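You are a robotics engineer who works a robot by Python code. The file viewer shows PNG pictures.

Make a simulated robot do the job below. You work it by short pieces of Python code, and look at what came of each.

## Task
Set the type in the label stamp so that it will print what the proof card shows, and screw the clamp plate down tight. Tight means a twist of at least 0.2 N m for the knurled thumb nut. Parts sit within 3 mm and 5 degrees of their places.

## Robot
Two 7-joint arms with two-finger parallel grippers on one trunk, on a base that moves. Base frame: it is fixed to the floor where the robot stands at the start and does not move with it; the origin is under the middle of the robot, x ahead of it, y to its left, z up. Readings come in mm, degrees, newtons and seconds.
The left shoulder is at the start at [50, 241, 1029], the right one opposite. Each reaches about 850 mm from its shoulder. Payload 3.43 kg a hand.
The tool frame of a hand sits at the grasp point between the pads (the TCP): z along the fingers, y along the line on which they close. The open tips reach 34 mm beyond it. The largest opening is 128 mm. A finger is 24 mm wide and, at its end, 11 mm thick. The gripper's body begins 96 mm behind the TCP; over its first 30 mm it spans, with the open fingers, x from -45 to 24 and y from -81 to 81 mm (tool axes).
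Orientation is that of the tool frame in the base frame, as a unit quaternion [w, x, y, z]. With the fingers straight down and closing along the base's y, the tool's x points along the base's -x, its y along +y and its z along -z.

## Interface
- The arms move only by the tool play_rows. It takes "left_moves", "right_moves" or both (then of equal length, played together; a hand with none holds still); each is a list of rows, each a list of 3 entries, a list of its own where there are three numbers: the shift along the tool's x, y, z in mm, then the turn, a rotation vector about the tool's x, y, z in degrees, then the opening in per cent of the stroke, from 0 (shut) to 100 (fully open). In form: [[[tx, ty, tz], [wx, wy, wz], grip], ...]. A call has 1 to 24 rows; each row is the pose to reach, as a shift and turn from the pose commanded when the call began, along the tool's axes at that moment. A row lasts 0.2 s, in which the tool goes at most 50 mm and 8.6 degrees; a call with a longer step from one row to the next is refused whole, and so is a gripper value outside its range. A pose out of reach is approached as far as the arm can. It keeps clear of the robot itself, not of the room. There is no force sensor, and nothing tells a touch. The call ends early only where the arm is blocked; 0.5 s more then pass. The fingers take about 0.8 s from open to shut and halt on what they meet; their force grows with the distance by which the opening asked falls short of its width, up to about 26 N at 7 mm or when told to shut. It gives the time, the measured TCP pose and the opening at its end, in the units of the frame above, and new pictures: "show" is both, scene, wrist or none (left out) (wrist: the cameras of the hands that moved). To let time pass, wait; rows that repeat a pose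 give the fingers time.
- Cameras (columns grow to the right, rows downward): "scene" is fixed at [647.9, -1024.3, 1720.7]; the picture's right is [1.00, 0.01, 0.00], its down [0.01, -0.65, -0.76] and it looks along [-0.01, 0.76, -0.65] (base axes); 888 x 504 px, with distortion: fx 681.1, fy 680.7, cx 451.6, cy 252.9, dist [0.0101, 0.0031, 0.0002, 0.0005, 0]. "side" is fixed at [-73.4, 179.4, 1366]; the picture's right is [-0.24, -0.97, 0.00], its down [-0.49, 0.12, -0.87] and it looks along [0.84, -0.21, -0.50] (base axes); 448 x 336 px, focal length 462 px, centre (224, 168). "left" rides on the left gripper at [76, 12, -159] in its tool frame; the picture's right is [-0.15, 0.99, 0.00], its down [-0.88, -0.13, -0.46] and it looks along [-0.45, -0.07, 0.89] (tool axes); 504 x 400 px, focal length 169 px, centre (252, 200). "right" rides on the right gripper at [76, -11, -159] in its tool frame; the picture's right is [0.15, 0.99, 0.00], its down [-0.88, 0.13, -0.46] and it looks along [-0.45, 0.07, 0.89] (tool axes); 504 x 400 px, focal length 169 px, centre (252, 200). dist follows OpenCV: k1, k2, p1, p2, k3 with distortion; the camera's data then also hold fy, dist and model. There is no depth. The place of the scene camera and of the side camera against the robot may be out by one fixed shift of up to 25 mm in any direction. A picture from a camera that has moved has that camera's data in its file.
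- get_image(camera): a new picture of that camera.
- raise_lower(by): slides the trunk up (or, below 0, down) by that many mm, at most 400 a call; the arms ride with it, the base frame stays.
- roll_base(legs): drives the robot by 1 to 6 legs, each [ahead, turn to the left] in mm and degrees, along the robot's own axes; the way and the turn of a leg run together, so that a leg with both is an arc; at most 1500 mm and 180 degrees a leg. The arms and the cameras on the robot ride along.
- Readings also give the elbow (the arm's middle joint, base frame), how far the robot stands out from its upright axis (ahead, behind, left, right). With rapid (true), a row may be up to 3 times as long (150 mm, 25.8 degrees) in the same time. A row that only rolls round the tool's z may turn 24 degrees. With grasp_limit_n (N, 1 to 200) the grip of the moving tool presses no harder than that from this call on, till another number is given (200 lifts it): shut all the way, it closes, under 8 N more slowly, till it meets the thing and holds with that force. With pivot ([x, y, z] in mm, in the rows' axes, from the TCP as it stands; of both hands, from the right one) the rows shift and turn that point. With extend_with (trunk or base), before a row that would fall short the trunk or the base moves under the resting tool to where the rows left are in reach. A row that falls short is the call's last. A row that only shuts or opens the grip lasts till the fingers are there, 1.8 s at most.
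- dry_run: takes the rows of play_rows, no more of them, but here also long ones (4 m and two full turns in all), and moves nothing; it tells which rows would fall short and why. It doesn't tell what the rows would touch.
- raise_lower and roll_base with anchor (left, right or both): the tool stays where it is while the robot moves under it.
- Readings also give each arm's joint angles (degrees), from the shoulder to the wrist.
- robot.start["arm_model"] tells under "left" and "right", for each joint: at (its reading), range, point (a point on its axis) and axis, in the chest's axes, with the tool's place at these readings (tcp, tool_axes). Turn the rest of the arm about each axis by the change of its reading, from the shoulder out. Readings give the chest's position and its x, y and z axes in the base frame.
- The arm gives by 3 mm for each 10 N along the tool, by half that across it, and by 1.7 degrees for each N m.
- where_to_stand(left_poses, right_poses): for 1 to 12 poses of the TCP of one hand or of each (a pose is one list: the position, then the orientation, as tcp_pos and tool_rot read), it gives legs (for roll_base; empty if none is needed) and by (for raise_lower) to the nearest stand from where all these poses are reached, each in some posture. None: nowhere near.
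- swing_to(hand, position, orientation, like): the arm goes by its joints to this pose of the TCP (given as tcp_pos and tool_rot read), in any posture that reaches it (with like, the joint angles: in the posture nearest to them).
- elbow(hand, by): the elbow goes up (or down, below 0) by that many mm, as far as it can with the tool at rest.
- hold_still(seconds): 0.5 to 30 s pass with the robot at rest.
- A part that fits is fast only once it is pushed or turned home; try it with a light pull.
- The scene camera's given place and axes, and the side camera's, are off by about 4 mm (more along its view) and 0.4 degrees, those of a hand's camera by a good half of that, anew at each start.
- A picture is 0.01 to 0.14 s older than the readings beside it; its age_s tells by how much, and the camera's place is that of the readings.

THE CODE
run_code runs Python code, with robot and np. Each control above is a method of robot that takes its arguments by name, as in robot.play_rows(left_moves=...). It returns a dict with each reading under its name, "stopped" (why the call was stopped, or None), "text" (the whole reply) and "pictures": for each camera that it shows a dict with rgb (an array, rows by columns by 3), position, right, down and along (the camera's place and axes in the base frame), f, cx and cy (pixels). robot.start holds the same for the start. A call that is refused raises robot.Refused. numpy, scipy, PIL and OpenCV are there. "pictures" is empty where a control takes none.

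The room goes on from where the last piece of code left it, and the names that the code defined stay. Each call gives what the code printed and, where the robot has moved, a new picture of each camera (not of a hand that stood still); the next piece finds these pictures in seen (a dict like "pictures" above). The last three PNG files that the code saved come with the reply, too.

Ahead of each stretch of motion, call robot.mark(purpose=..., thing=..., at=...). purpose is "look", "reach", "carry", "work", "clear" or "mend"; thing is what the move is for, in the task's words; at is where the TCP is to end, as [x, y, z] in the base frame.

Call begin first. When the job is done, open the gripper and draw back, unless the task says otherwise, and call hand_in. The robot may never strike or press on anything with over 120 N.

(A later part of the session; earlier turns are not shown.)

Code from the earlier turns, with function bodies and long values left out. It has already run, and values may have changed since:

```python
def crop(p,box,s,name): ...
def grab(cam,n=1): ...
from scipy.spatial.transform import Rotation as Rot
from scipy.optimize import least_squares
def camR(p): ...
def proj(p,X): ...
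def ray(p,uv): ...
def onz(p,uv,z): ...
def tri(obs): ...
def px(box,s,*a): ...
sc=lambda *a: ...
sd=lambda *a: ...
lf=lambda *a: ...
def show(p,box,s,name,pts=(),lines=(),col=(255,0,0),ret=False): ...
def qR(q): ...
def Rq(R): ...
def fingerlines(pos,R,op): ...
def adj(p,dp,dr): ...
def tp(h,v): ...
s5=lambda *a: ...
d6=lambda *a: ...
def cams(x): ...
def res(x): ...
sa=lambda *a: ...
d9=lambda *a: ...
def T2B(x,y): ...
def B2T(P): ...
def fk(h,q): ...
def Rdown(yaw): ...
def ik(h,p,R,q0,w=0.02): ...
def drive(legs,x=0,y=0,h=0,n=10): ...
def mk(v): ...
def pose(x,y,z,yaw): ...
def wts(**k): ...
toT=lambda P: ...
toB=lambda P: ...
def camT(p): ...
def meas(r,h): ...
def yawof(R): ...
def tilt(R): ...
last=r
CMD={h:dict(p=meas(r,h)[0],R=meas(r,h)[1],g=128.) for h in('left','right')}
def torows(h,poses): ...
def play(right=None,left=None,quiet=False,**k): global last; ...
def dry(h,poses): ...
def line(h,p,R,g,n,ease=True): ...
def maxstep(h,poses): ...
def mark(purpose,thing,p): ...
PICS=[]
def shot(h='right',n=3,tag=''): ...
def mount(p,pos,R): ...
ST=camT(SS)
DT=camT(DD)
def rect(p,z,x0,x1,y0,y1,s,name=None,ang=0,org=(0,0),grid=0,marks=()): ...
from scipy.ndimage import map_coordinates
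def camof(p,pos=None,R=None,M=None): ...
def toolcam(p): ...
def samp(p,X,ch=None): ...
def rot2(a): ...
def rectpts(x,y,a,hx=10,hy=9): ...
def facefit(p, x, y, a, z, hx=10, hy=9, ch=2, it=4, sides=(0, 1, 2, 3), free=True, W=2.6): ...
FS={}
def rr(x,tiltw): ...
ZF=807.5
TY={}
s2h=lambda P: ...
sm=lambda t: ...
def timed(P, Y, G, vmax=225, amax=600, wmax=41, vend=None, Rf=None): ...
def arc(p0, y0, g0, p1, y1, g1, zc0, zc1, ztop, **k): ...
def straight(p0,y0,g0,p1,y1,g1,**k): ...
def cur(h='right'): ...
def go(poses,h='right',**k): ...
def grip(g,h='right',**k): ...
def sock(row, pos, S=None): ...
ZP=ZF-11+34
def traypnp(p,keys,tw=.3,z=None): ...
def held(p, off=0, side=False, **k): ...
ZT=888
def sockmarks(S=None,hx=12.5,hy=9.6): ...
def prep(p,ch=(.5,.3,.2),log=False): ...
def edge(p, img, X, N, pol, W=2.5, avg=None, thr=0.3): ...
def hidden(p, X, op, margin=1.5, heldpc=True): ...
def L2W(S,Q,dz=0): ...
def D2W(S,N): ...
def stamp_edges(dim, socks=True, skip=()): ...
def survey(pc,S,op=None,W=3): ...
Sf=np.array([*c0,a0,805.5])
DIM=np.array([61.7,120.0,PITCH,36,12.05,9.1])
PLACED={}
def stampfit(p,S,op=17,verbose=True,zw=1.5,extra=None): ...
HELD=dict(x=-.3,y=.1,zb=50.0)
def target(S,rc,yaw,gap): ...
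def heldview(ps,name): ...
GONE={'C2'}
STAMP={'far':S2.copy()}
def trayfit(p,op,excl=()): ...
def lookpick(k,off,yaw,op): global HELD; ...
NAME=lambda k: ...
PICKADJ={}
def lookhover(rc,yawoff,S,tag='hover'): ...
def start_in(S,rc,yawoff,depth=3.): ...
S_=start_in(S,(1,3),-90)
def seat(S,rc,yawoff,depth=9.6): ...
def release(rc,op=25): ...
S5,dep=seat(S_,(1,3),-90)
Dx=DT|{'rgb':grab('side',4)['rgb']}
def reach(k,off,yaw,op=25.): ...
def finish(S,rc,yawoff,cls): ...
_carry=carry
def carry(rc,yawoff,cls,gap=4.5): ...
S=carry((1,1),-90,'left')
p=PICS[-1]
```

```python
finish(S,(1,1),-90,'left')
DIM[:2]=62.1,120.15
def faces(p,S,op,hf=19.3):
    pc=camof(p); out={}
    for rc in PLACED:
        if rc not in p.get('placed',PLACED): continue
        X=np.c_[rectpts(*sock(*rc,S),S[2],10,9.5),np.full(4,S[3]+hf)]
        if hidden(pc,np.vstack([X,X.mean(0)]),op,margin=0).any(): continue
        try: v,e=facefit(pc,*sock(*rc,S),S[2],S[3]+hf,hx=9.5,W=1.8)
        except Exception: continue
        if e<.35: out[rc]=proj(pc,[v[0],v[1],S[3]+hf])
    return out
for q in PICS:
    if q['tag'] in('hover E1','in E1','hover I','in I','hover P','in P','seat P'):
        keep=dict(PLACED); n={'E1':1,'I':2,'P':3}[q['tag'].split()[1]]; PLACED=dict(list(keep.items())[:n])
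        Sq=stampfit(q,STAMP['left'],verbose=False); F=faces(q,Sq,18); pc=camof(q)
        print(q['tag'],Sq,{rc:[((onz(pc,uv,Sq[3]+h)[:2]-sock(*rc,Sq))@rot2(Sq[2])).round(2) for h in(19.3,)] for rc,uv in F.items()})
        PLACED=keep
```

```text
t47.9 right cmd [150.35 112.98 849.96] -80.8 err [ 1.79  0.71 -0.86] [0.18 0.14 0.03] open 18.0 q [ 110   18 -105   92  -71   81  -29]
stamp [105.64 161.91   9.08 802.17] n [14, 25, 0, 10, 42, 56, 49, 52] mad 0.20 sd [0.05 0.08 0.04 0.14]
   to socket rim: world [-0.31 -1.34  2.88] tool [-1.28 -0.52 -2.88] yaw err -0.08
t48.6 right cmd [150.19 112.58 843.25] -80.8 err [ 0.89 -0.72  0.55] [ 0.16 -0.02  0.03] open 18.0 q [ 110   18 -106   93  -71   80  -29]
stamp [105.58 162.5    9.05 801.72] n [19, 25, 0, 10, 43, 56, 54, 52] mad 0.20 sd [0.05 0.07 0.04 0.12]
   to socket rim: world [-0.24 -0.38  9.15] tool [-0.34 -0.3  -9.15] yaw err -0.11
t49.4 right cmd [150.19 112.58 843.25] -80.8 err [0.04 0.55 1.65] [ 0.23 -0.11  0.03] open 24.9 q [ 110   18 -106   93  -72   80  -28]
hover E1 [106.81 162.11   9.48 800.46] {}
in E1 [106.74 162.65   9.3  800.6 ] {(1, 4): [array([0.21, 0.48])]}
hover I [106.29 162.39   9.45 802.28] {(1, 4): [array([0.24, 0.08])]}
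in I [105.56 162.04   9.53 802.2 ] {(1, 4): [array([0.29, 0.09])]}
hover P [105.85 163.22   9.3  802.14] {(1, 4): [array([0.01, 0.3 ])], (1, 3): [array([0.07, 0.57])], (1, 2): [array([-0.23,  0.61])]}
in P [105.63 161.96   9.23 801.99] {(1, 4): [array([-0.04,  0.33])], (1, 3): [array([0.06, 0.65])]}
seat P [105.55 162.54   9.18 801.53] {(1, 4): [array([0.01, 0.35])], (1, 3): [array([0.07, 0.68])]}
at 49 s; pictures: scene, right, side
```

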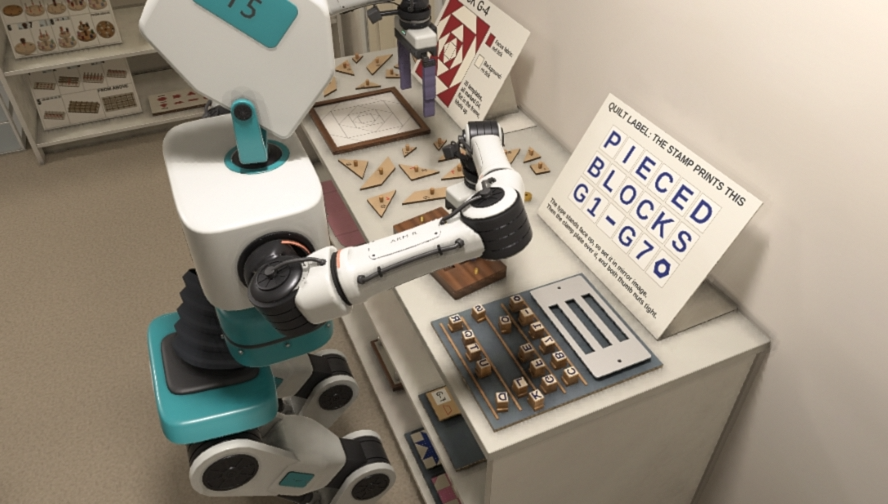

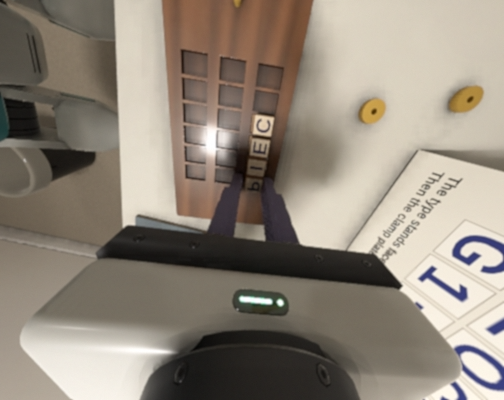

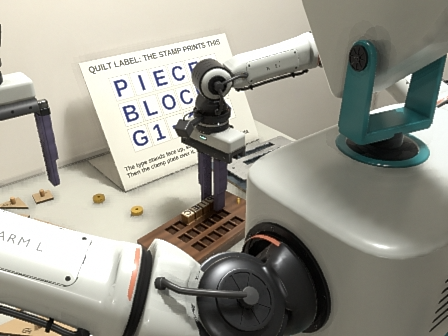

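```python
def one(k,rc,off,pickyaw=None,yawoff=-90,cls='left'):
    reach(k,off,TY[k][2]-90 if pickyaw is None else pickyaw); S=carry(rc,yawoff,cls)
    d=target(S,rc,cur()[1],0)-CMD['right']['p']; assert np.abs(d[:2]).max()<4 and -8<d[2]<-1,d
    finish(S,rc,yawoff,cls); return S
def stampview(name='b.png',tag='seat'):
    p=[q for q in PICS if q['tag'].startswith(tag)][-1]; S=stampfit(p,STAMP['left'],verbose=False)
    rect(camof(p),S[3]+19.3,-70,70,-130,130,5,name,ang=S[2],org=S[:2],marks=sockmarks(S,9.5,9))
PICKADJ[-1]=np.array([-.4,-.8,0])
S=one('E2',(1,5),-3)
p=reach('D',-3,TY['D'][2]-90); crop(PICS[-2],(200,130,320,250),6,'a.png')
S=carry((1,6),-90,'left'); p=PICS[-1]
rect(camof(p),S[3],-70,70,-130,130,5,'b.png',ang=S[2],org=S[:2],marks=sockmarks(S,12.3,9.4));
```

```text
E2 over: hand off [ 0.22  0.47 -0.66  0.28 -0.11  0.41] 11 | map [-2.88  0.09 43.33] | seen [-2.79 -0.    0.86  9.16  9.65] 0.18
t52.6 right cmd [ 117.86 -147.12  830.86] -89.7 err [ 0.45  0.02 -0.26] [-0.1  -0.06  0.07] open 24.9 q [ 114   63 -111  112  -80   86  -44]
E2 hand off [ 0.62  0.88  0.14  0.   -0.11  0.41] 10 | map [-3.29 -0.18 23.5 ] | seen [-3.41 -0.43 -0.07  9.22  9.3 ] 0.17
t53.4 right cmd [ 117.86 -147.12  830.86] -89.7 err [ 0.41 -0.07 -0.36] [-0.1  -0.06  0.07] open 18.2 q [ 114   63 -111  112  -80   86  -44]
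t56.2 right cmd [135.71 203.11 857.7 ] -80.8 err [ 2.11 -0.82  2.8 ] [ 0.28 -0.36 -0.24] open 18.2 q [ 110    3 -103   83  -69   82  -23]
stamp [106.33 162.93   9.81 800.62] n [8, 22, 3, 0, 24, 47, 35, 34] mad 0.15 sd [0.08 0.14 0.05 0.26]
   to socket rim: world [-0.04  1.09 -5.68] tool [1.09 0.13 5.68] yaw err 0.64
t57.0 right cmd [135.63 204.2  849.01] -80.2 err [ 1.45 -1.35  1.49] [ 0.34  0.12 -0.11] open 18.2 q [ 109    3 -103   83  -69   81  -24]
stamp [106.62 163.43   9.65 801.48] n [6, 22, 3, 0, 26, 47, 37, 30] mad 0.15 sd [0.06 0.13 0.05 0.21]
   to socket rim: world [0.4  0.42 3.87] tool [ 0.34  0.46 -3.87] yaw err -0.16
t57.7 right cmd [135.83 204.41 843.28] -80.2 err [ 0.47 -2.08  0.22] [ 0.34  0.12 -0.11] open 18.2 q [ 109    3 -104   83  -70   80  -24]
stamp [105.52 167.78   9.63 801.65] n [8, 21, 17, 0, 23, 49, 1, 0] mad 0.15 sd [0.07 0.08 0.05 0.19]
   to socket rim: world [-0.89  4.55  9.77] tool [ 4.64 -0.1  -9.77] yaw err -0.18
t58.7 right cmd [135.83 204.41 843.28] -80.2 err [ 0.51 -1.99  0.02] [ 0.34  0.12 -0.11] open 25.2 q [ 109    3 -104   83  -70   80  -24]
D over: hand off [-1.12 -0.45 -0.24  0.1   0.07 -0.19] 2 | map [-3.98  0.76 43.75] | seen [-4.98  0.36 -1.94  9.21  9.78] 0.27
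Traceback (most recent call last):
  File "code38", line 11, in <module>
    p=reach('D',-3,TY['D'][2]-90); crop(PICS[-2],(200,130,320,250),6,'a.png')
  File "code35", line 11, in reach
    assert n>=3 and np.abs(v[:2]-m[:2]).max()<1.5 and abs(v[2])<4 and np.abs(d[:3]).max()<5
           ^^^^^^^^^^^^^^^^^^^^^^^^^^^^^^^^^^^^^^^^^^^^^^^^^^^^^^^^^^^^^^^^^^^^^^^^^^^^^^^^
AssertionError
at 62 s; pictures: scene, right, side
```

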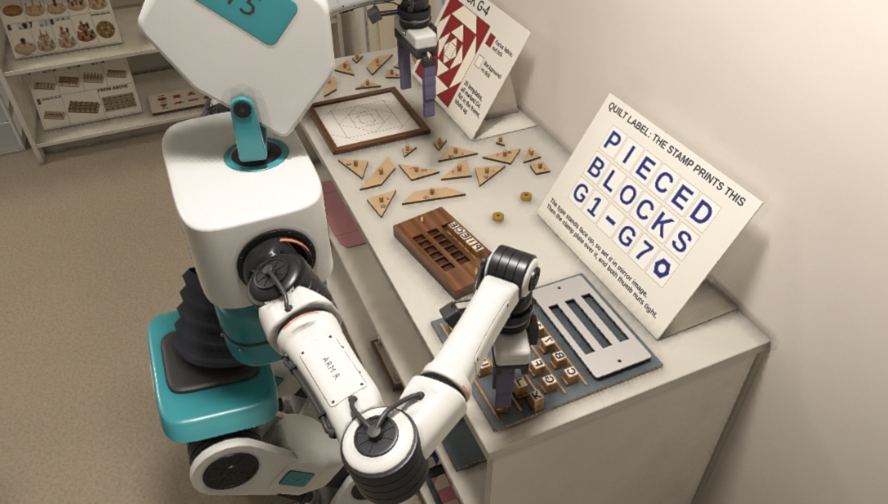

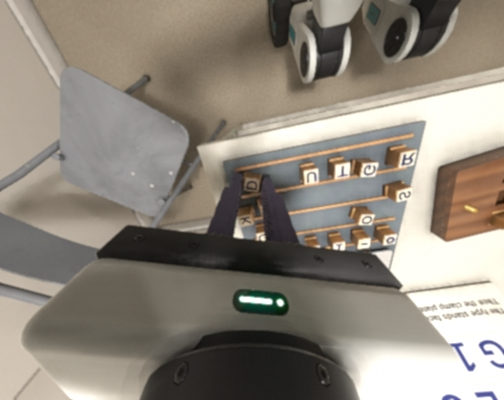

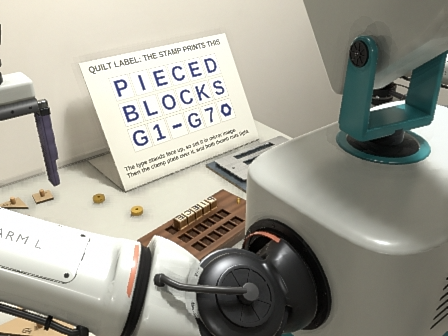

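```python
def stampfit(p,S,op=18,verbose=True,zw=1.5,rng=3.6):
    pc=camof(p); img=prep(pc); S=np.array(S,float); z0=S[3]; cam=pc['position']
    E=stamp_edges(DIM,skip=PLACED)
    def vis(S):
        X=L2W(S,E[:,:2]); N=D2W(S,E[:,2:4]); inside=((cam-X)*N).sum(1)
        ok=~hidden(pc,X,op)&np.where(E[:,4]<4,inside<-6,True)
        for rc in PLACED:
            for dz in(5,10,15,21):
                Q=X+(cam-X)*(dz/(cam[2]-S[3])); Lc=(Q[:,:2]-sock(*rc,S))@rot2(S[2]); ok&=~((np.abs(Lc[:,0])<13)&(np.abs(Lc[:,1])<12))
        return X,N,inside,ok
    X,N,inside,ok=vis(S); f=lambda Q:(lambda uv:map_coordinates(img,[uv[:,1],uv[:,0]],order=3,prefilter=False,mode='nearest'))(proj(pc,Q)-.5)
    g=np.arange(-rng,rng+.01,.3); sh=[]
    for ax,kinds in((0,(0,1,4,5)),(1,(2,3,6,7))):
        s_=ok&np.isin(E[:,4],kinds); e=D2W(S,np.eye(2)[ax])[0]
        sc_=[np.clip(f(X[s_]+e*a+N[s_]*.7)-f(X[s_]+e*a-N[s_]*.7),-25,25).sum() for a in g] if s_.any() else -np.abs(g)
        sh.append(g[int(np.argmax(sc_))])
    S[:2]+=rot2(S[2])@np.array(sh); F=faces(p,S,op)
    for W in(2.2,1.8):
        X,N,inside,ok=vis(S); T=np.cross([0,0,1],N)
        d,m=edge(pc,img,X,N,1,W=W,avg=T*1.5); ok&=m>4
        bias=np.where((E[:,4]>=4),np.where(inside<0,.3,-.3)*np.clip(np.abs(inside)/40,0,1),0)
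        uv=proj(pc,X+N*(d-bias)[:,None]); w=np.where(E[:,4]<4,.8,.6)*np.clip(m/15,.3,1)
        def rr(v):
            Y=onz(pc,uv[ok],v[3]); Lc=(Y[:,:2]-v[:2])@rot2(v[2])
            return np.concatenate([((Lc-E[ok,:2])*E[ok,2:4]).sum(1)*w[ok]/.15,[(v[3]-z0)/zw]]+[((onz(pc,u,v[3]+19.3)[:2]-sock(*rc,v))@rot2(v[2])-[0,.2])/.25 for rc,u in F.items()])
        s=least_squares(rr,S,loss='soft_l1' if W>2 else 'cauchy'); S=s.x
    if verbose: print('stamp',S,'n',[int((ok&(E[:,4]==k)).sum()) for k in range(8)],len(F),'mad %.2f'%(np.median(np.abs(s.fun))*.15))
    return S
keep=dict(PLACED); PLACED=dict(list(keep.items())[:4])
for q in PICS[-4:-1]: Sq=stampfit(q,STAMP['left'])
rect(camof(q),Sq[3],-70,70,-130,130,5,'b.png',ang=Sq[2],org=Sq[:2],marks=sockmarks(Sq,12.3,9.4)); PLACED=keep
p=PICS[-1]; rect(camof(p),ZF,0,180,-260,-10,5,'a.png',marks=[rectpts(*TY[k],9.5,9) for k in TY if k not in GONE]);
```

```text
stamp [106.31 162.91   9.81 800.5 ] n [8, 22, 2, 0, 24, 47, 33, 34] 0 mad 0.15
stamp [106.64 163.47   9.66 801.51] n [6, 22, 6, 0, 26, 47, 36, 29] 0 mad 0.15
stamp [106.23 163.83   9.7  801.6 ] n [6, 21, 6, 0, 24, 46, 38, 30] 0 mad 0.13
at 62 s; pictures: b.png, a.png
```

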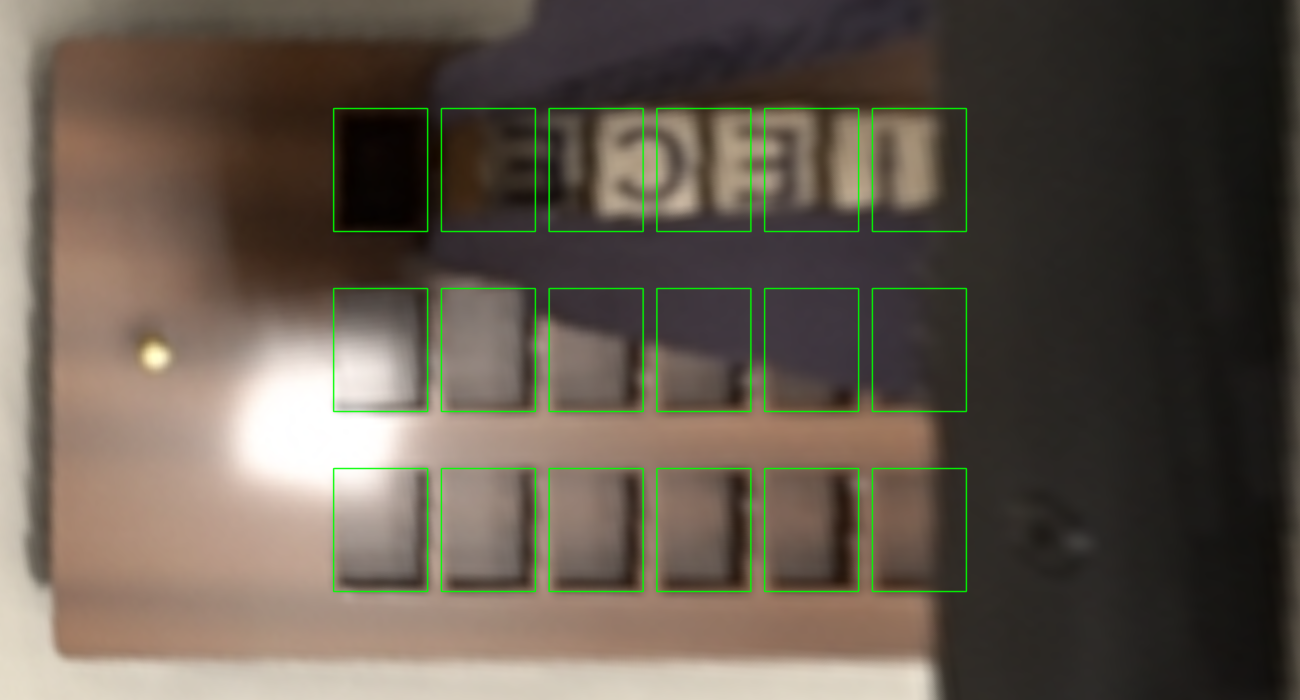

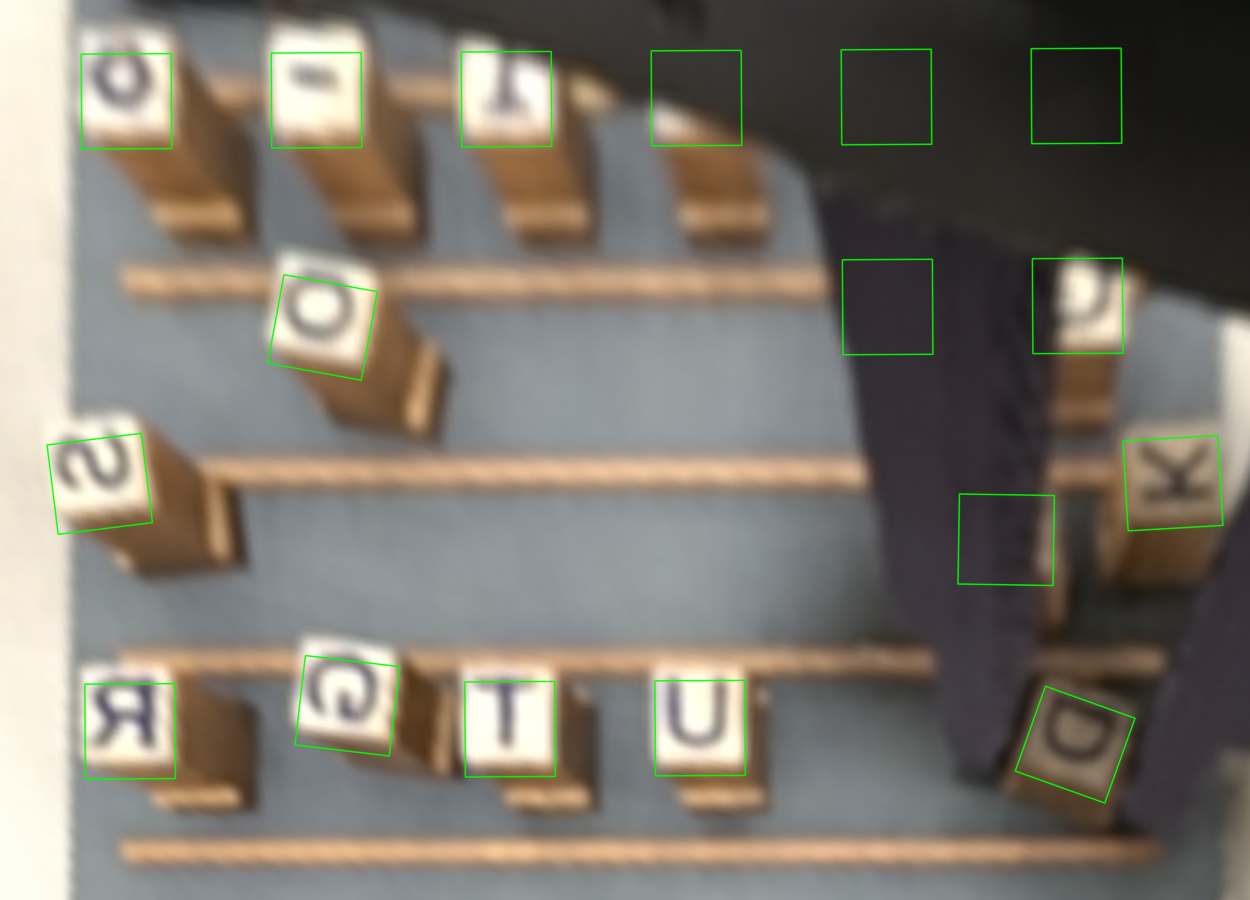

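```python
def trayfit(p,op,excl=()):
    pc=camof(p); obs={}; img=prep(pc,(0,0,1.)); ks=[]
    for k in TY:
        if k in GONE or k in excl: continue
        X=np.c_[rectpts(*TY[k],11,10.5),np.full(4,ZF)]
        if not hidden(pc,np.vstack([X,X.mean(0)]),op,margin=1,heldpc=False).any(): ks.append(k)
    X=[];N=[]
    for k in ks:
        for n,h in(((1,0),9.5),((-1,0),9.5),((0,1),9),((0,-1),9)):
            n=np.array(n,float); t=np.array([-n[1],n[0]])
            for s_ in(-5,0,5): X.append([*(TY[k][:2]+rot2(TY[k][2])@(n*h+t*s_)),ZF]); N.append([*(rot2(TY[k][2])@n),0])
    X=np.array(X);N=np.array(N); f=lambda Q:(lambda uv:map_coordinates(img,[uv[:,1],uv[:,0]],order=3,prefilter=False,mode='nearest'))(proj(pc,Q)-.5)
    g=np.arange(-5,5.1,.5); best=max(((f(X+[a,b,0]-N*.9)-f(X+[a,b,0]+N*.9)).sum(),a,b) for a in g for b in g) if ks else (0,0,0)
    for k in ks:
        try: v,e=facefit(pc,TY[k][0]+best[1],TY[k][1]+best[2],TY[k][2],ZF,hx=9.5)
        except Exception: continue
        if e<.4: obs[k]=proj(pc,[v[0],v[1],ZF])
    mp,mR=p['meas']; dR=np.degrees(Rot.from_matrix(mR@p['cmd']['R'].T).as_rotvec()); dz=mp[2]-p['cmd']['p'][2]
    def rr(x):
        q=camof(p,p['cmd']['p']+x[:3],Rot.from_rotvec(np.radians(x[3:6])).as_matrix()@p['cmd']['R'])
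        return np.concatenate([(proj(q,[*TY[k][:2],ZF])-uv)/.15 for k,uv in obs.items()]+[(x[3:6]-dR-[0,0,.3])/.25,[(x[2]-dz+.3)/.8],x[:2]/3])
    s=least_squares(rr,np.zeros(6),loss='soft_l1'); p['obs']=obs; return s.x,len(obs)
def descend(k,off,yaw,op=25.):
    x,y,a=TY[k]; R=Rdown(yaw); t=np.array([x,y,ZP])-R@np.array([off,0,0])
    p=shot(tag='over '+k); d,n=trayfit(p,op,[k])
    pos=p['cmd']['p']+d[:3]; Rr=Rot.from_rotvec(np.radians(d[3:])).as_matrix()@R; m=Rr.T@(np.array([x,y,ZF])-pos)
    side=abs(((a-yaw)+90)%180-90)<45; hx,hy=(9.5,9) if side else (9,9.5)
    v,e=facefit(toolcam(p),m[0],m[1],0,m[2],hx=hx,hy=hy,W=2.4)
    print(k,'over: hand off',d,n,'| map',m,'| seen',v,'%.2f'%e)
    assert n>=2 and np.abs(v[:2]-m[:2]).max()<1.5 and abs(v[2])<4 and np.abs(d[:3]).max()<5
    q=p['cmd']['p']+R@np.array([v[0]-off,v[1]-.1,0]); q[2]=ZP-np.clip(d[2]+.3,-1.5,1.5)
    PICKADJ[int(round(yaw/90))]=np.r_[(q-t)[:2],0]*.7
    c=p['cmd']['p']; go([(np.r_[q[:2],c[2]-6],R,op),(np.r_[q[:2],q[2]+4],R,op),(q,R,op)],quiet=True)
    p=lookpick(k,off,yaw,op)
    assert abs(HELD['ym'])<2.2 and abs(HELD['x']-off)<1.8 and abs(HELD['zf']-23)<2.5
    return p
def reach(k,off,yaw,op=25.):
    x,y,a=TY[k]; R=Rdown(yaw); t=np.array([x,y,ZP])-R@np.array([off,0,0]); adj_=PICKADJ.get(int(round(yaw/90)),np.zeros(3))
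    mark('reach','type '+NAME(k),t)
    P=arc(*cur(),t+adj_+[0,0,21],yaw,op,868,856,876,vend=450); ms=maxstep('right',P); assert ms[0]<50 and ms[1]<8.6,ms
    go(P,quiet=True); return descend(k,off,yaw,op)
descend('D',-3,cur()[1])
S=carry((1,6),-90,'left'); p=PICS[-1]
rect(camof(p),S[3],-70,70,-130,130,5,'b.png',ang=S[2],org=S[:2],marks=sockmarks(S,12.3,9.4));
```

```text
D over: hand off [-1.79 -0.19 -0.   -0.13  0.27  0.45] 5 | map [-4.79  0.91 43.98] | seen [-5.09  0.39 -1.95  9.25  9.81] 0.26
D hand off [-1.62  0.07 -1.04 -0.07  0.4   0.27] 6 | map [-2.59  0.26 21.65] | seen [-2.54 -0.25 -1.06  9.16  9.43] 0.19
t63.4 right cmd [  30.32 -224.45  830.2 ] -19.6 err [ 1.03  0.8  -1.1 ] [ 0.09  0.21 -0.03] open 22.8 q [ 109   87 -103  125  -85   95 -122]
Traceback (most recent call last):
  File "code40", line 44, in <module>
    S=carry((1,6),-90,'left'); p=PICS[-1]
  File "code36", line 9, in carry
    def carry(rc,yawoff,cls,gap=4.5): return _carry(rc,yawoff,cls,gap)
                                             ~~~~~~^^^^^^^^^^^^^^^^^^^
  File "code32", line 5, in carry
    k=HELD['k']; r=grip(8); w=r['right_opening']; assert 15.5<w<19.5,w
                                                         ^^^^^^^^^^^
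AssertionError: 22.8
at 63 s; pictures: scene, right, side
```

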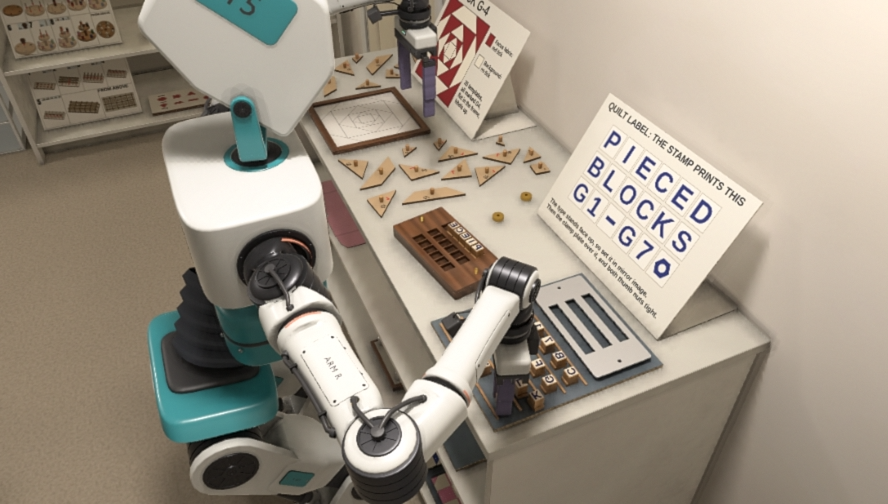

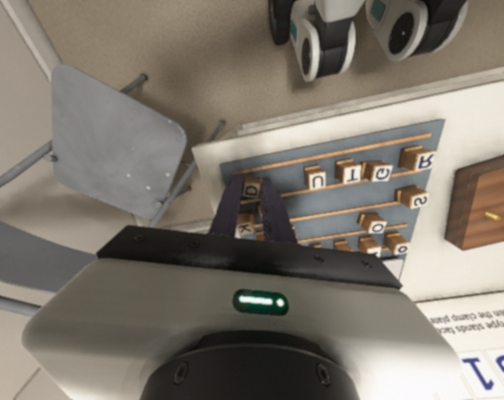

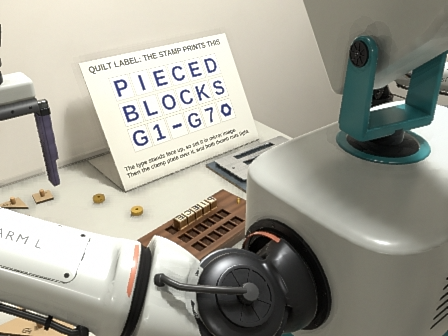

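```python
print(last['text']); p=shot(tag='D grip?'); heldview(PICS[-2:],'a.png')
Sx=ST|{'rgb':grab('scene',4)['rgb']}; show(Sx,(475,365,545,430),13,'b.png')
```

```text
time: 63.4
left_tcp_pos: [563.3, 371.8, 1001.0]
left_tool_rot: [0.0, -0.213, 0.977, 0.0]
left_opening: 127.9
left_joint angles: [124.3, 51.4, -102.1, 85.7, -69.7, 106.4, -145.0]
left_elbow: [277.3, 406.1, 1148.9]
right_tcp_pos: [729.6, -325.3, 829.1]
right_tool_rot: [-0.002, -0.043, 0.999, 0.0]
right_opening: 22.8
right_joint angles: [109.2, 87.3, -102.6, 125.3, -85.3, 94.9, -122.2]
right_elbow: [577.0, -580.8, 1040.3]
right joints allow a turn about the tool's z of: [290.0, -50.0]
trunk travel left (down, up): [-200.0, 201.0]
robot x, y, heading: [267.2, -114.8, 24.9]
stands out: [517.0, 280.0, 537.0, 612.0]
chest position: [270.4, -117.5, 1031.7]
chest axes: [[0.9092, 0.4163, 0.0], [-0.4163, 0.9092, 0.0], [0.0, 0.0, 1.0]]
at 63 s; pictures: a.png, b.png
```

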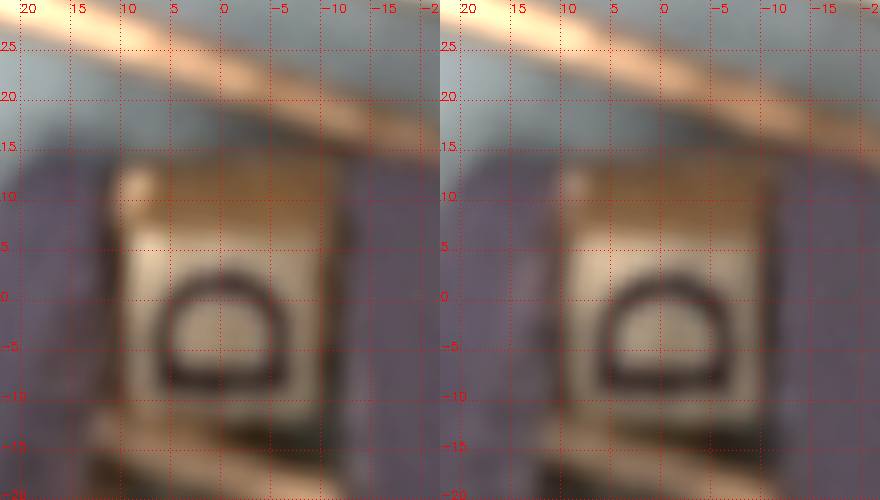

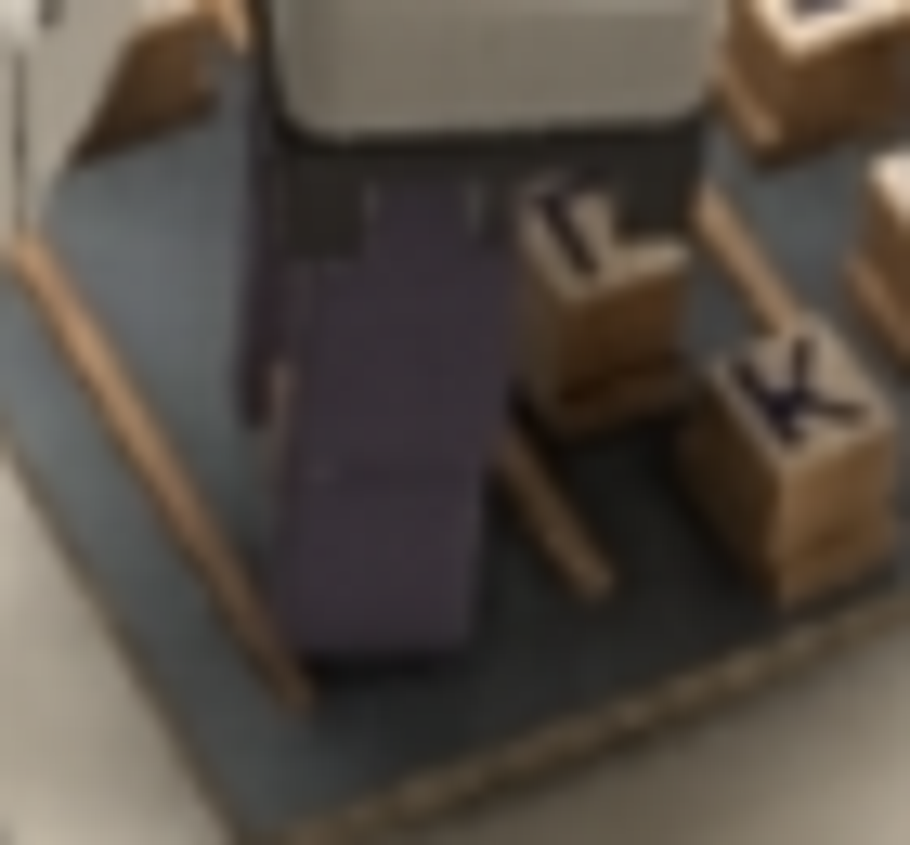

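```python
dC=FS['D'][0]; n=np.array([np.cos(np.radians(dC[2]-1)),np.sin(np.radians(dC[2]-1)),0]); P_=np.r_[dC[:2],0]-n*22.4
for uv in [(475+310/13,365+657/13),(475+462/13,365+653/13)]:
    d=ray(ST,uv); t=((P_-ST['position'])@n)/(d@n); X=ST['position']+t*d; print(X, 'along',(X-P_)@np.array([-n[1],n[0],0]))
show(Sx,(475,365,545,430),13,'b.png',lines=sum([[np.c_[rectpts(*FS[k][0][:3],h,9),np.full(4,z)][[0,1,2,3,0]] for h,z in((9.5,811.7),(12,783.8),(12,791.8))] for k in('K','L')],[]))
```

```text
[  15.9  -242.61  793.41] along 7.228394268504318
[  33.63 -249.31  792.75] along -11.722077511059835
at 63 s; pictures: b.png
```

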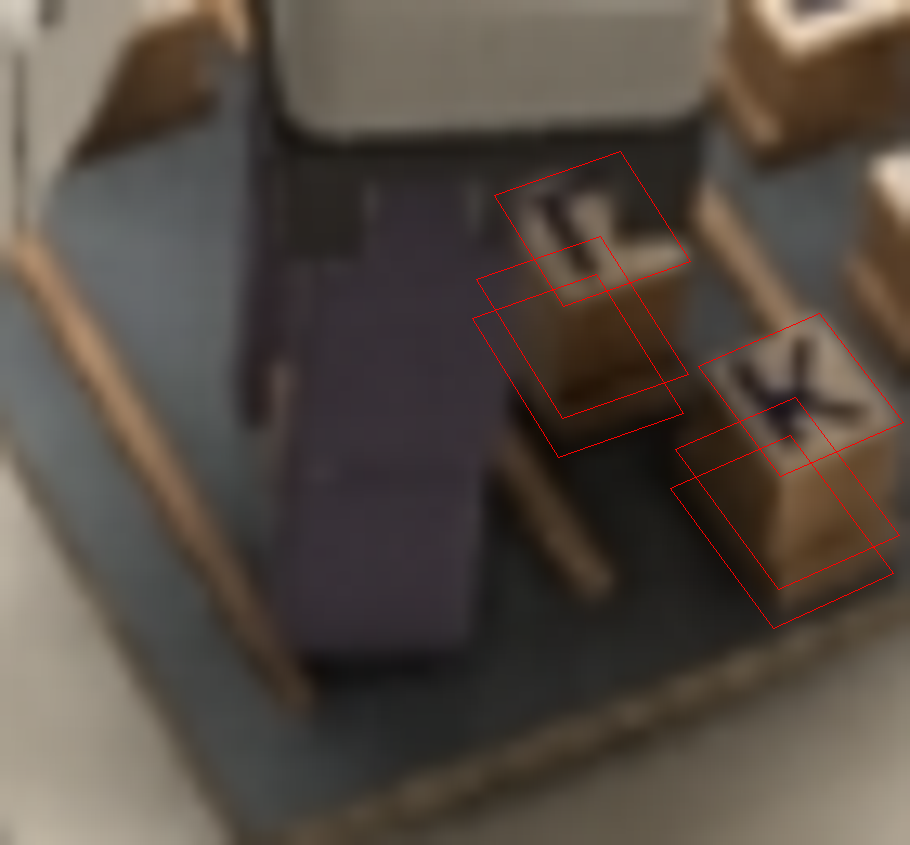

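```python
Dx=DT|{'rgb':grab('side',4)['rgb']}
for rc in PLACED:
    o=[]
    for cam in(Sx,Dx):
        v,e=facefit(cam,*sock(*rc,Sf),Sf[2],823.5,hx=9.5,W=3,free=False); o.append((cam,proj(cam,[v[0],v[1],823.5])))
    X,e=tri(o); print(rc,(X[:2]-sock(*rc,Sf))@rot2(Sf[2]),X[2],e)
for k in('hex','S','R','-'):
    o=[]
    for cam in(ST,DT):
        v,e=facefit(cam,*FS[k][0][:3],811.7,hx=9.5,W=3,free=False); o.append((cam,proj(cam,[v[0],v[1],811.7])))
    print(k,tri(o))
box=lambda c,a,hx,hy,z:np.c_[rectpts(*c,a,hx,hy),np.full(4,z)][[0,1,2,3,0]]
show(Dx,(165,185,225,240),15,'a.png',lines=[box(sock(*rc,Sf),Sf[2],9.5,9,823.5) for rc in PLACED]+[box(sock(1,5,Sf),Sf[2],12,9,805.5)])
show(DT,(270,180,325,225),18,'b.png',lines=sum([[box(FS[k][0][:2],FS[k][0][2],h,9,z) for h,z in((9.5,811.7),(12,787),(12,794))] for k in('S','R')],[]))
```

```text
(1, 4) [-0.65  0.2 ] 823.0773780081917 [0.1, 0.1]
(1, 3) [-1.42  0.42] 823.1345890567036 [0.0, 0.0]
(1, 2) [-0.5   0.75] 822.9246102569747 [0.2, 0.2]
(1, 1) [-0.5   0.04] 822.8203252666594 [0.0, 0.0]
(1, 5) [-1.26  0.25] 823.1432362093989 [0.2, 0.2]
hex (array([159.56, -34.11, 810.64]), [0.1, 0.1])
S (array([ 83.56, -28.47, 810.25]), [0.1, 0.1])
R (array([ 33.63, -34.71, 810.85]), [0.0, 0.0])
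- (array([159.42, -72.07, 810.76]), [0.4, 0.4])
at 63 s; pictures: a.png, b.png
```

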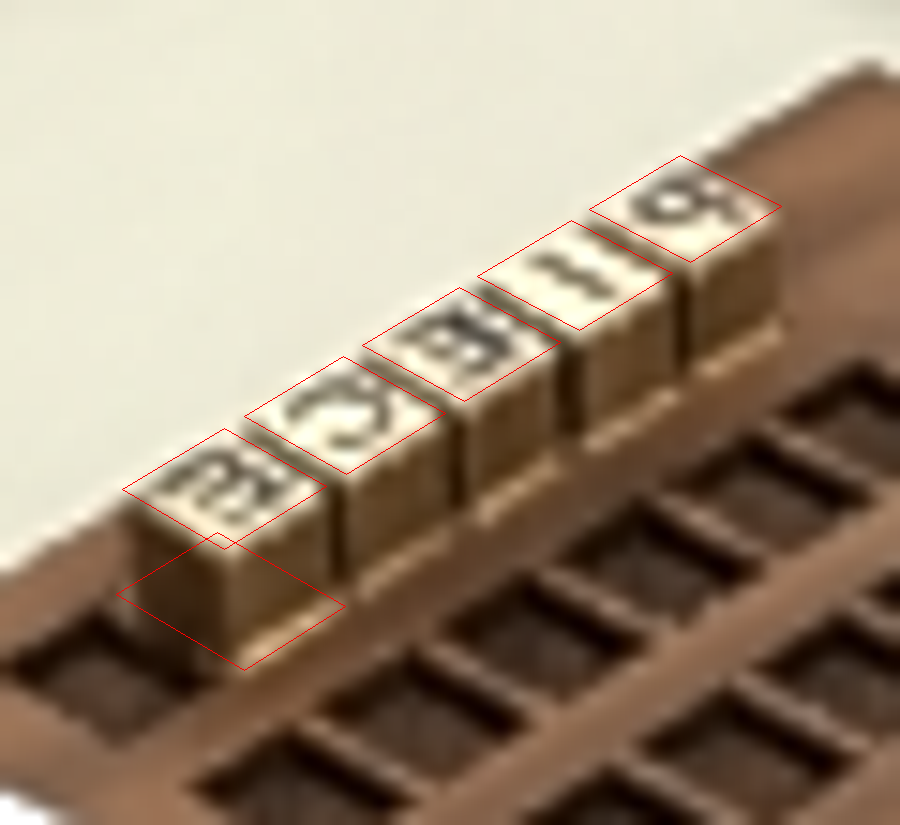

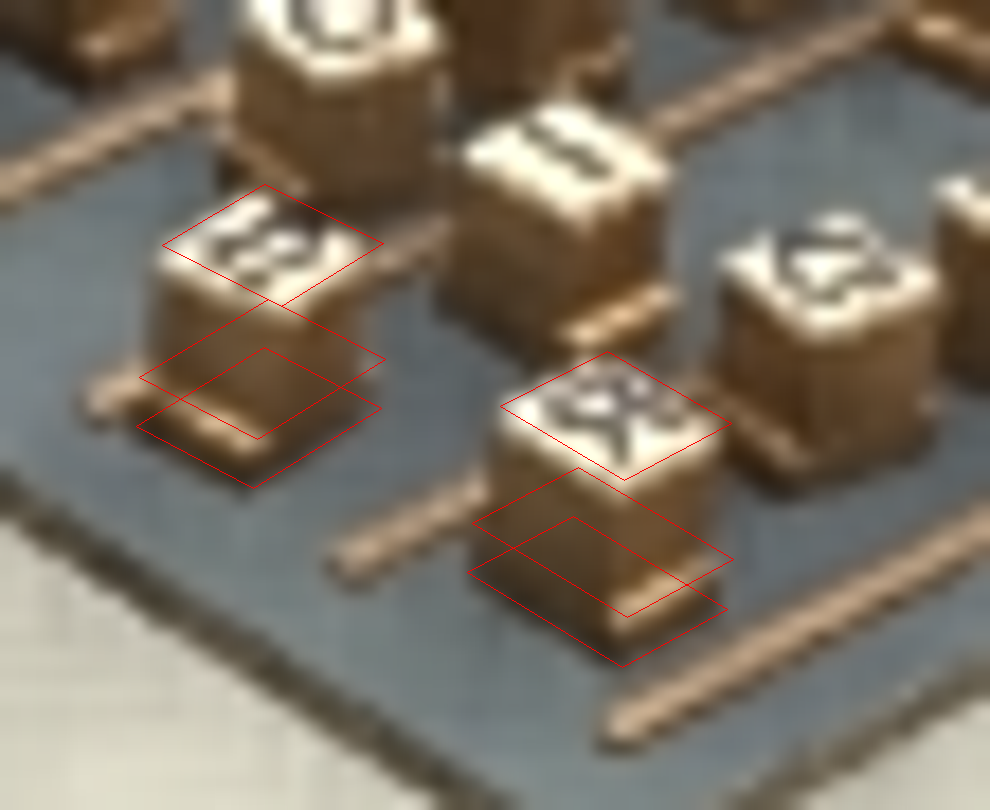

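```python
ZP=834.5; HT=24.; HF=18.
def lookpick(k,off,yaw,op):
    global HELD
    p=shot(tag='at '+k); x,y,a=TY[k]; side=abs(((a-yaw)+90)%180-90)<45
    d,n=trayfit(p,op,[k]); pos=p['cmd']['p']+d[:3]; R=Rot.from_rotvec(np.radians(d[3:])).as_matrix()@p['cmd']['R']
    m=R.T@(np.array([x,y,ZF])-pos); hx,hy=(9.5,9) if side else (9,9.5)
    v,e=facefit(toolcam(p),m[0],m[1],0,m[2],hx=hx,hy=hy,W=2.2)
    print(k,'hand off',d,n,'| map',m,'| seen',v,'%.2f'%e)
    HELD=dict(k=k,x=(.3*m[0]+.7*v[0]) if abs(m[0]-v[0])<1.2 else m[0],y=.1,zf=m[2],zb=m[2]+HT,ym=v[1],side=side,d=d)
    return p
import inspect
def descend(k,off,yaw,op=25.):
    x,y,a=TY[k]; R=Rdown(yaw); t=np.array([x,y,ZP])-R@np.array([off,0,0])
    p=shot(tag='over '+k); d,n=trayfit(p,op,[k])
    pos=p['cmd']['p']+d[:3]; Rr=Rot.from_rotvec(np.radians(d[3:])).as_matrix()@R; m=Rr.T@(np.array([x,y,ZF])-pos)
    side=abs(((a-yaw)+90)%180-90)<45; hx,hy=(9.5,9) if side else (9,9.5)
    v,e=facefit(toolcam(p),m[0],m[1],0,m[2],hx=hx,hy=hy,W=2.4)
    print(k,'over: hand off',d,n,'| map',m,'| seen',v,'%.2f'%e)
    assert n>=2 and np.abs(v[:2]-m[:2]).max()<1.5 and abs(v[2])<4 and np.abs(d[:3]).max()<5
    q=p['cmd']['p']+R@np.array([v[0]-off,v[1]-.1,0]); q[2]=ZP-np.clip(d[2]+.3,-1.5,1.5)
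    PICKADJ[int(round(yaw/90))]=np.r_[(q-t)[:2],0]*.7
    c=p['cmd']['p']; go([(np.r_[q[:2],c[2]-5],R,op),(np.r_[q[:2],q[2]+4],R,op),(q,R,op)],quiet=True)
    p=lookpick(k,off,yaw,op)
    assert abs(HELD['ym'])<2.2 and abs(HELD['x']-off)<1.8 and abs(HELD['zf']-27)<2.5
    return p
_faces=faces
def faces(p,S,op): return _faces(p,S,op,HF)
def stampfit(p,S,op=18,verbose=True,zw=1.5,rng=3.6):
    pc=camof(p); img=prep(pc); S=np.array(S,float); z0=S[3]; cam=pc['position']
    E=stamp_edges(DIM,skip=PLACED)
    def vis(S):
        X=L2W(S,E[:,:2]); N=D2W(S,E[:,2:4]); inside=((cam-X)*N).sum(1)
        ok=~hidden(pc,X,op)&np.where(E[:,4]<4,inside<-6,True)
        for rc in PLACED:
            for dz in(5,10,15,19):
                Q=X+(cam-X)*(dz/(cam[2]-S[3])); Lc=(Q[:,:2]-sock(*rc,S))@rot2(S[2]); ok&=~((np.abs(Lc[:,0])<13)&(np.abs(Lc[:,1])<12))
        return X,N,inside,ok
    X,N,inside,ok=vis(S); f=lambda Q:(lambda uv:map_coordinates(img,[uv[:,1],uv[:,0]],order=3,prefilter=False,mode='nearest'))(proj(pc,Q)-.5)
    g=np.arange(-rng,rng+.01,.3); sh=[]
    for ax,kinds in((0,(0,1,4,5)),(1,(2,3,6,7))):
        s_=ok&np.isin(E[:,4],kinds); e=D2W(S,np.eye(2)[ax])[0]
        sc_=[np.clip(f(X[s_]+e*a+N[s_]*.7)-f(X[s_]+e*a-N[s_]*.7),-25,25).sum() for a in g] if s_.any() else -np.abs(g)
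        sh.append(g[int(np.argmax(sc_))])
    S[:2]+=rot2(S[2])@np.array(sh); F=faces(p,S,op)
    for W in(2.2,1.8):
        X,N,inside,ok=vis(S); T=np.cross([0,0,1],N)
        d,m=edge(pc,img,X,N,1,W=W,avg=T*1.5); ok&=m>4
        bias=np.where((E[:,4]>=4),np.where(inside<0,.3,-.3)*np.clip(np.abs(inside)/40,0,1),0)
        uv=proj(pc,X+N*(d-bias)[:,None]); w=np.where(E[:,4]<4,.8,.6)*np.clip(m/15,.3,1)
        def rr(v):
            Y=onz(pc,uv[ok],v[3]); Lc=(Y[:,:2]-v[:2])@rot2(v[2])
            return np.concatenate([((Lc-E[ok,:2])*E[ok,2:4]).sum(1)*w[ok]/.15,[(v[3]-z0)/zw]]+[((onz(pc,u,v[3]+HF)[:2]-sock(*rc,v))@rot2(v[2]))/.25 for rc,u in F.items()])
        s=least_squares(rr,S,loss='soft_l1' if W>2 else 'cauchy'); S=s.x
    if verbose: print('stamp',S,'n',[int((ok&(E[:,4]==k)).sum()) for k in range(8)],len(F),'mad %.2f'%(np.median(np.abs(s.fun))*.15))
    return S
def carry(rc,yawoff,cls,gap=6.5):
    k=HELD['k']; r=grip(8); w=r['right_opening']; assert 15.5<w<19.5,w
    GONE.add(k); S=STAMP[cls]; yaw=S[2]+yawoff; t=target(S,rc,yaw,gap)
    mark('carry','type '+NAME(k),t-[0,0,gap+6])
    P=arc(*cur(),t,yaw,8,ZP+31,878,ZT,vend=300); ms=maxstep('right',P); assert ms[0]<50 and ms[1]<8.6,ms
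    go(P,quiet=True); return lookhover(rc,yawoff,S)
def finish(S,rc,yawoff,cls):
    yaw=S[2]+yawoff; t=target(S,rc,yaw,1.2); R=Rdown(yaw)
    go([(t,R,8)],quiet=True); S=lookhover(rc,yawoff,S,'in')
    STAMP[cls]=np.r_[(STAMP[cls][:2]+S[:2])/2,(STAMP[cls][2]+S[2])/2,801.8]
    c=CMD['right']; d=target(S,rc,cur()[1],0)-c['p']; assert np.abs(d[:2]).max()<2,d
    q=c['p']+np.r_[d[:2]*.6,d[2]-6.6]
    go([(np.r_[q[:2],c['p'][2]-2.5],R,8),(q,R,8)],quiet=True)
    S=lookhover(rc,yawoff,S,'seat'); dep=(target(S,rc,cur()[1],0)-CMD['right']['p'])[2]
    assert dep>4.3,('not seated',dep)
    release(rc)
mark('mend','type D',CMD['right']['p']+[0,0,5])
grip(26); c=CMD['right']; go([(c['p']+[0,0,5.2],c['R'],26)])
lookpick('D',-3,cur()[1],26)
S=carry((1,6),-90,'left'); p=PICS[-1]
rect(camof(p),S[3],-70,70,-130,130,5,'b.png',ang=S[2],org=S[:2],marks=sockmarks(S,12.3,9.4));
```

```text
t64.2 right cmd [  30.32 -224.45  830.2 ] -19.6 err [ 1.07  0.89 -1.2 ] [ 0.09  0.21 -0.03] open 26.2 q [ 109   87 -103  125  -85   95 -122]
t64.8 right cmd [  30.32 -224.45  835.4 ] -19.6 err [1.18 0.18 0.3 ] [ 0.09  0.21 -0.03] open 26.2 q [ 110   87 -102  125  -85   96 -122]
D hand off [-0.7  -0.64 -0.26 -0.14  0.39  0.31] 6 | map [-1.52  0.67 27.63] | seen [-1.7   0.08 -1.01  9.26  9.54] 0.14
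t65.6 right cmd [  30.32 -224.45  835.4 ] -19.6 err [0.27 0.82 0.7 ] [ 0.09  0.21 -0.03] open 17.9 q [ 110   87 -102  125  -85   96 -122]
stamp [106.42 161.84   9.65 802.97] n [7, 20, 0, 0, 20, 37, 28, 26] 0 mad 0.12
   to socket rim: world [-0.12 -0.85 -5.33] tool [-0.82 -0.26  5.33] yaw err 0.24
at 69 s; pictures: scene, right, side, b.png
```

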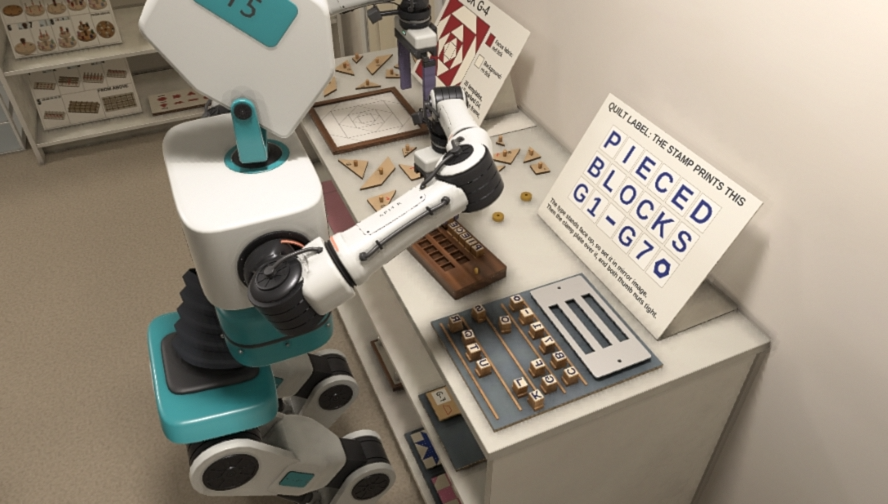

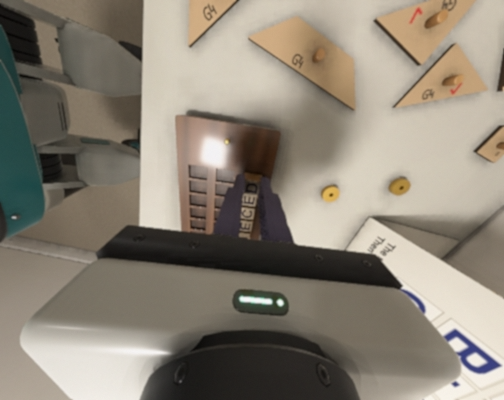

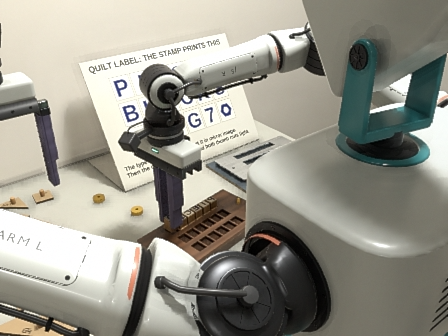

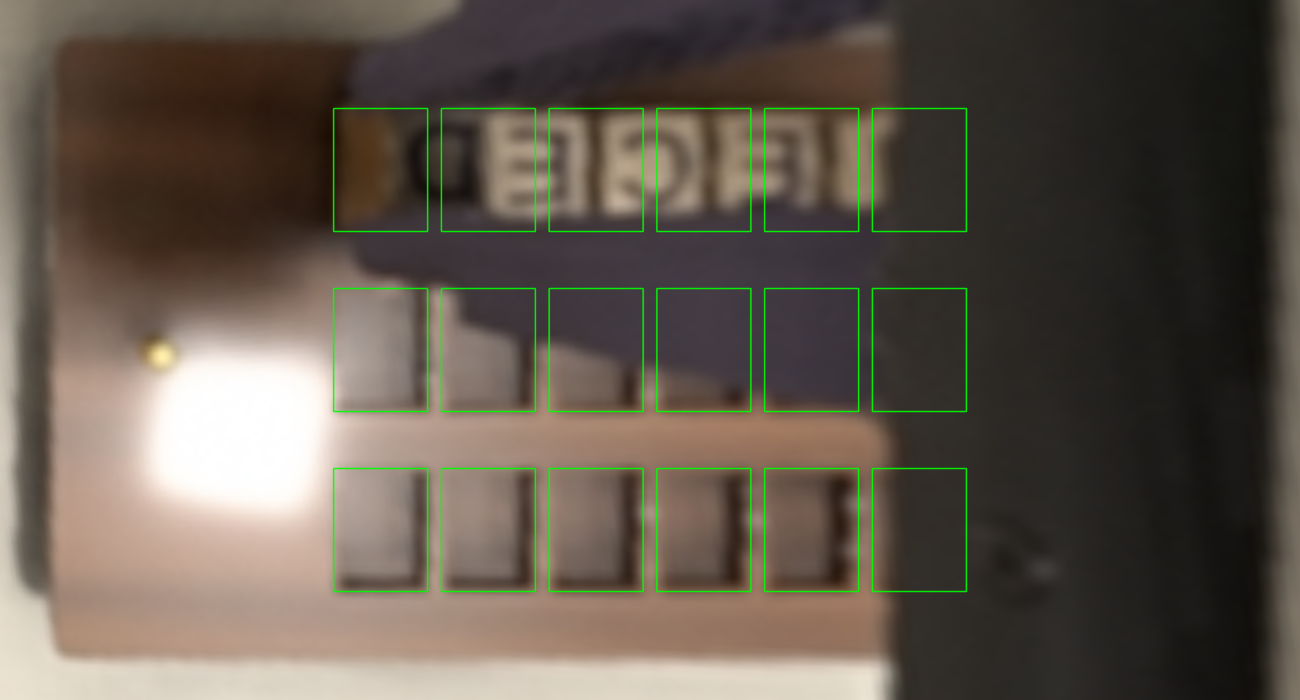

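```python
finish(S,(1,6),-90,'left')
STAMP['near']=np.array([108.6,164.2,9.4,801.8])
p=reach('L',0,TY['L'][2],24.); crop(PICS[-2],(200,130,320,250),6,'a.png')
S=carry((2,2),0,'near'); p=PICS[-1]
rect(camof(p),S[3],-70,70,-130,130,5,'b.png',ang=S[2],org=S[:2],marks=sockmarks(S,12.3,9.4));
```

```text
stamp [106.73 162.03   9.92 803.31] n [7, 20, 0, 0, 20, 36, 30, 26] 0 mad 0.13
   to socket rim: world [ 0.04  0.32 -0.86] tool [0.31 0.09 0.86] yaw err 0.27
stamp [106.41 162.85   9.83 802.76] n [7, 19, 0, 0, 20, 36, 28, 22] 0 mad 0.13
   to socket rim: world [-0.21  0.9   6.05] tool [ 0.92 -0.06 -6.05] yaw err 0.17
t71.0 right cmd [132.52 222.78 848.34] -80.3 err [-0.01 -0.14 -0.54] [-0.02 -0.16 -0.2 ] open 25.0 q [ 110   -1 -104   80  -68   80  -23]
L over: hand off [ 2.02  0.49 -0.32  0.22  0.43  0.35] 10 | map [-0.28 -1.3  47.69] | seen [-0.22 -1.18 -0.9   9.42  9.11] 0.39
L hand off [ 1.83  1.3  -0.6  -0.08  0.55  0.36] 10 | map [-0.65  0.06 26.42] | seen [-1.22 -0.34  1.47  9.84  8.94] 0.62
t75.8 right cmd [  70.42 -211.85  834.52] -90.9 err [1.14 0.37 0.28] [-0.12  0.19  0.13] open 16.8 q [ 118   78 -113  118  -83   92  -50]
stamp [108.85 164.62   9.6  800.33] n [16, 0, 18, 16, 34, 43, 35, 35] 1 mad 0.09
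   to socket rim: world [ 0.36  0.44 -7.97] tool [-0.43  0.37  7.97] yaw err 0.20
at 79 s; pictures: scene, right, side, a.png, b.png
```

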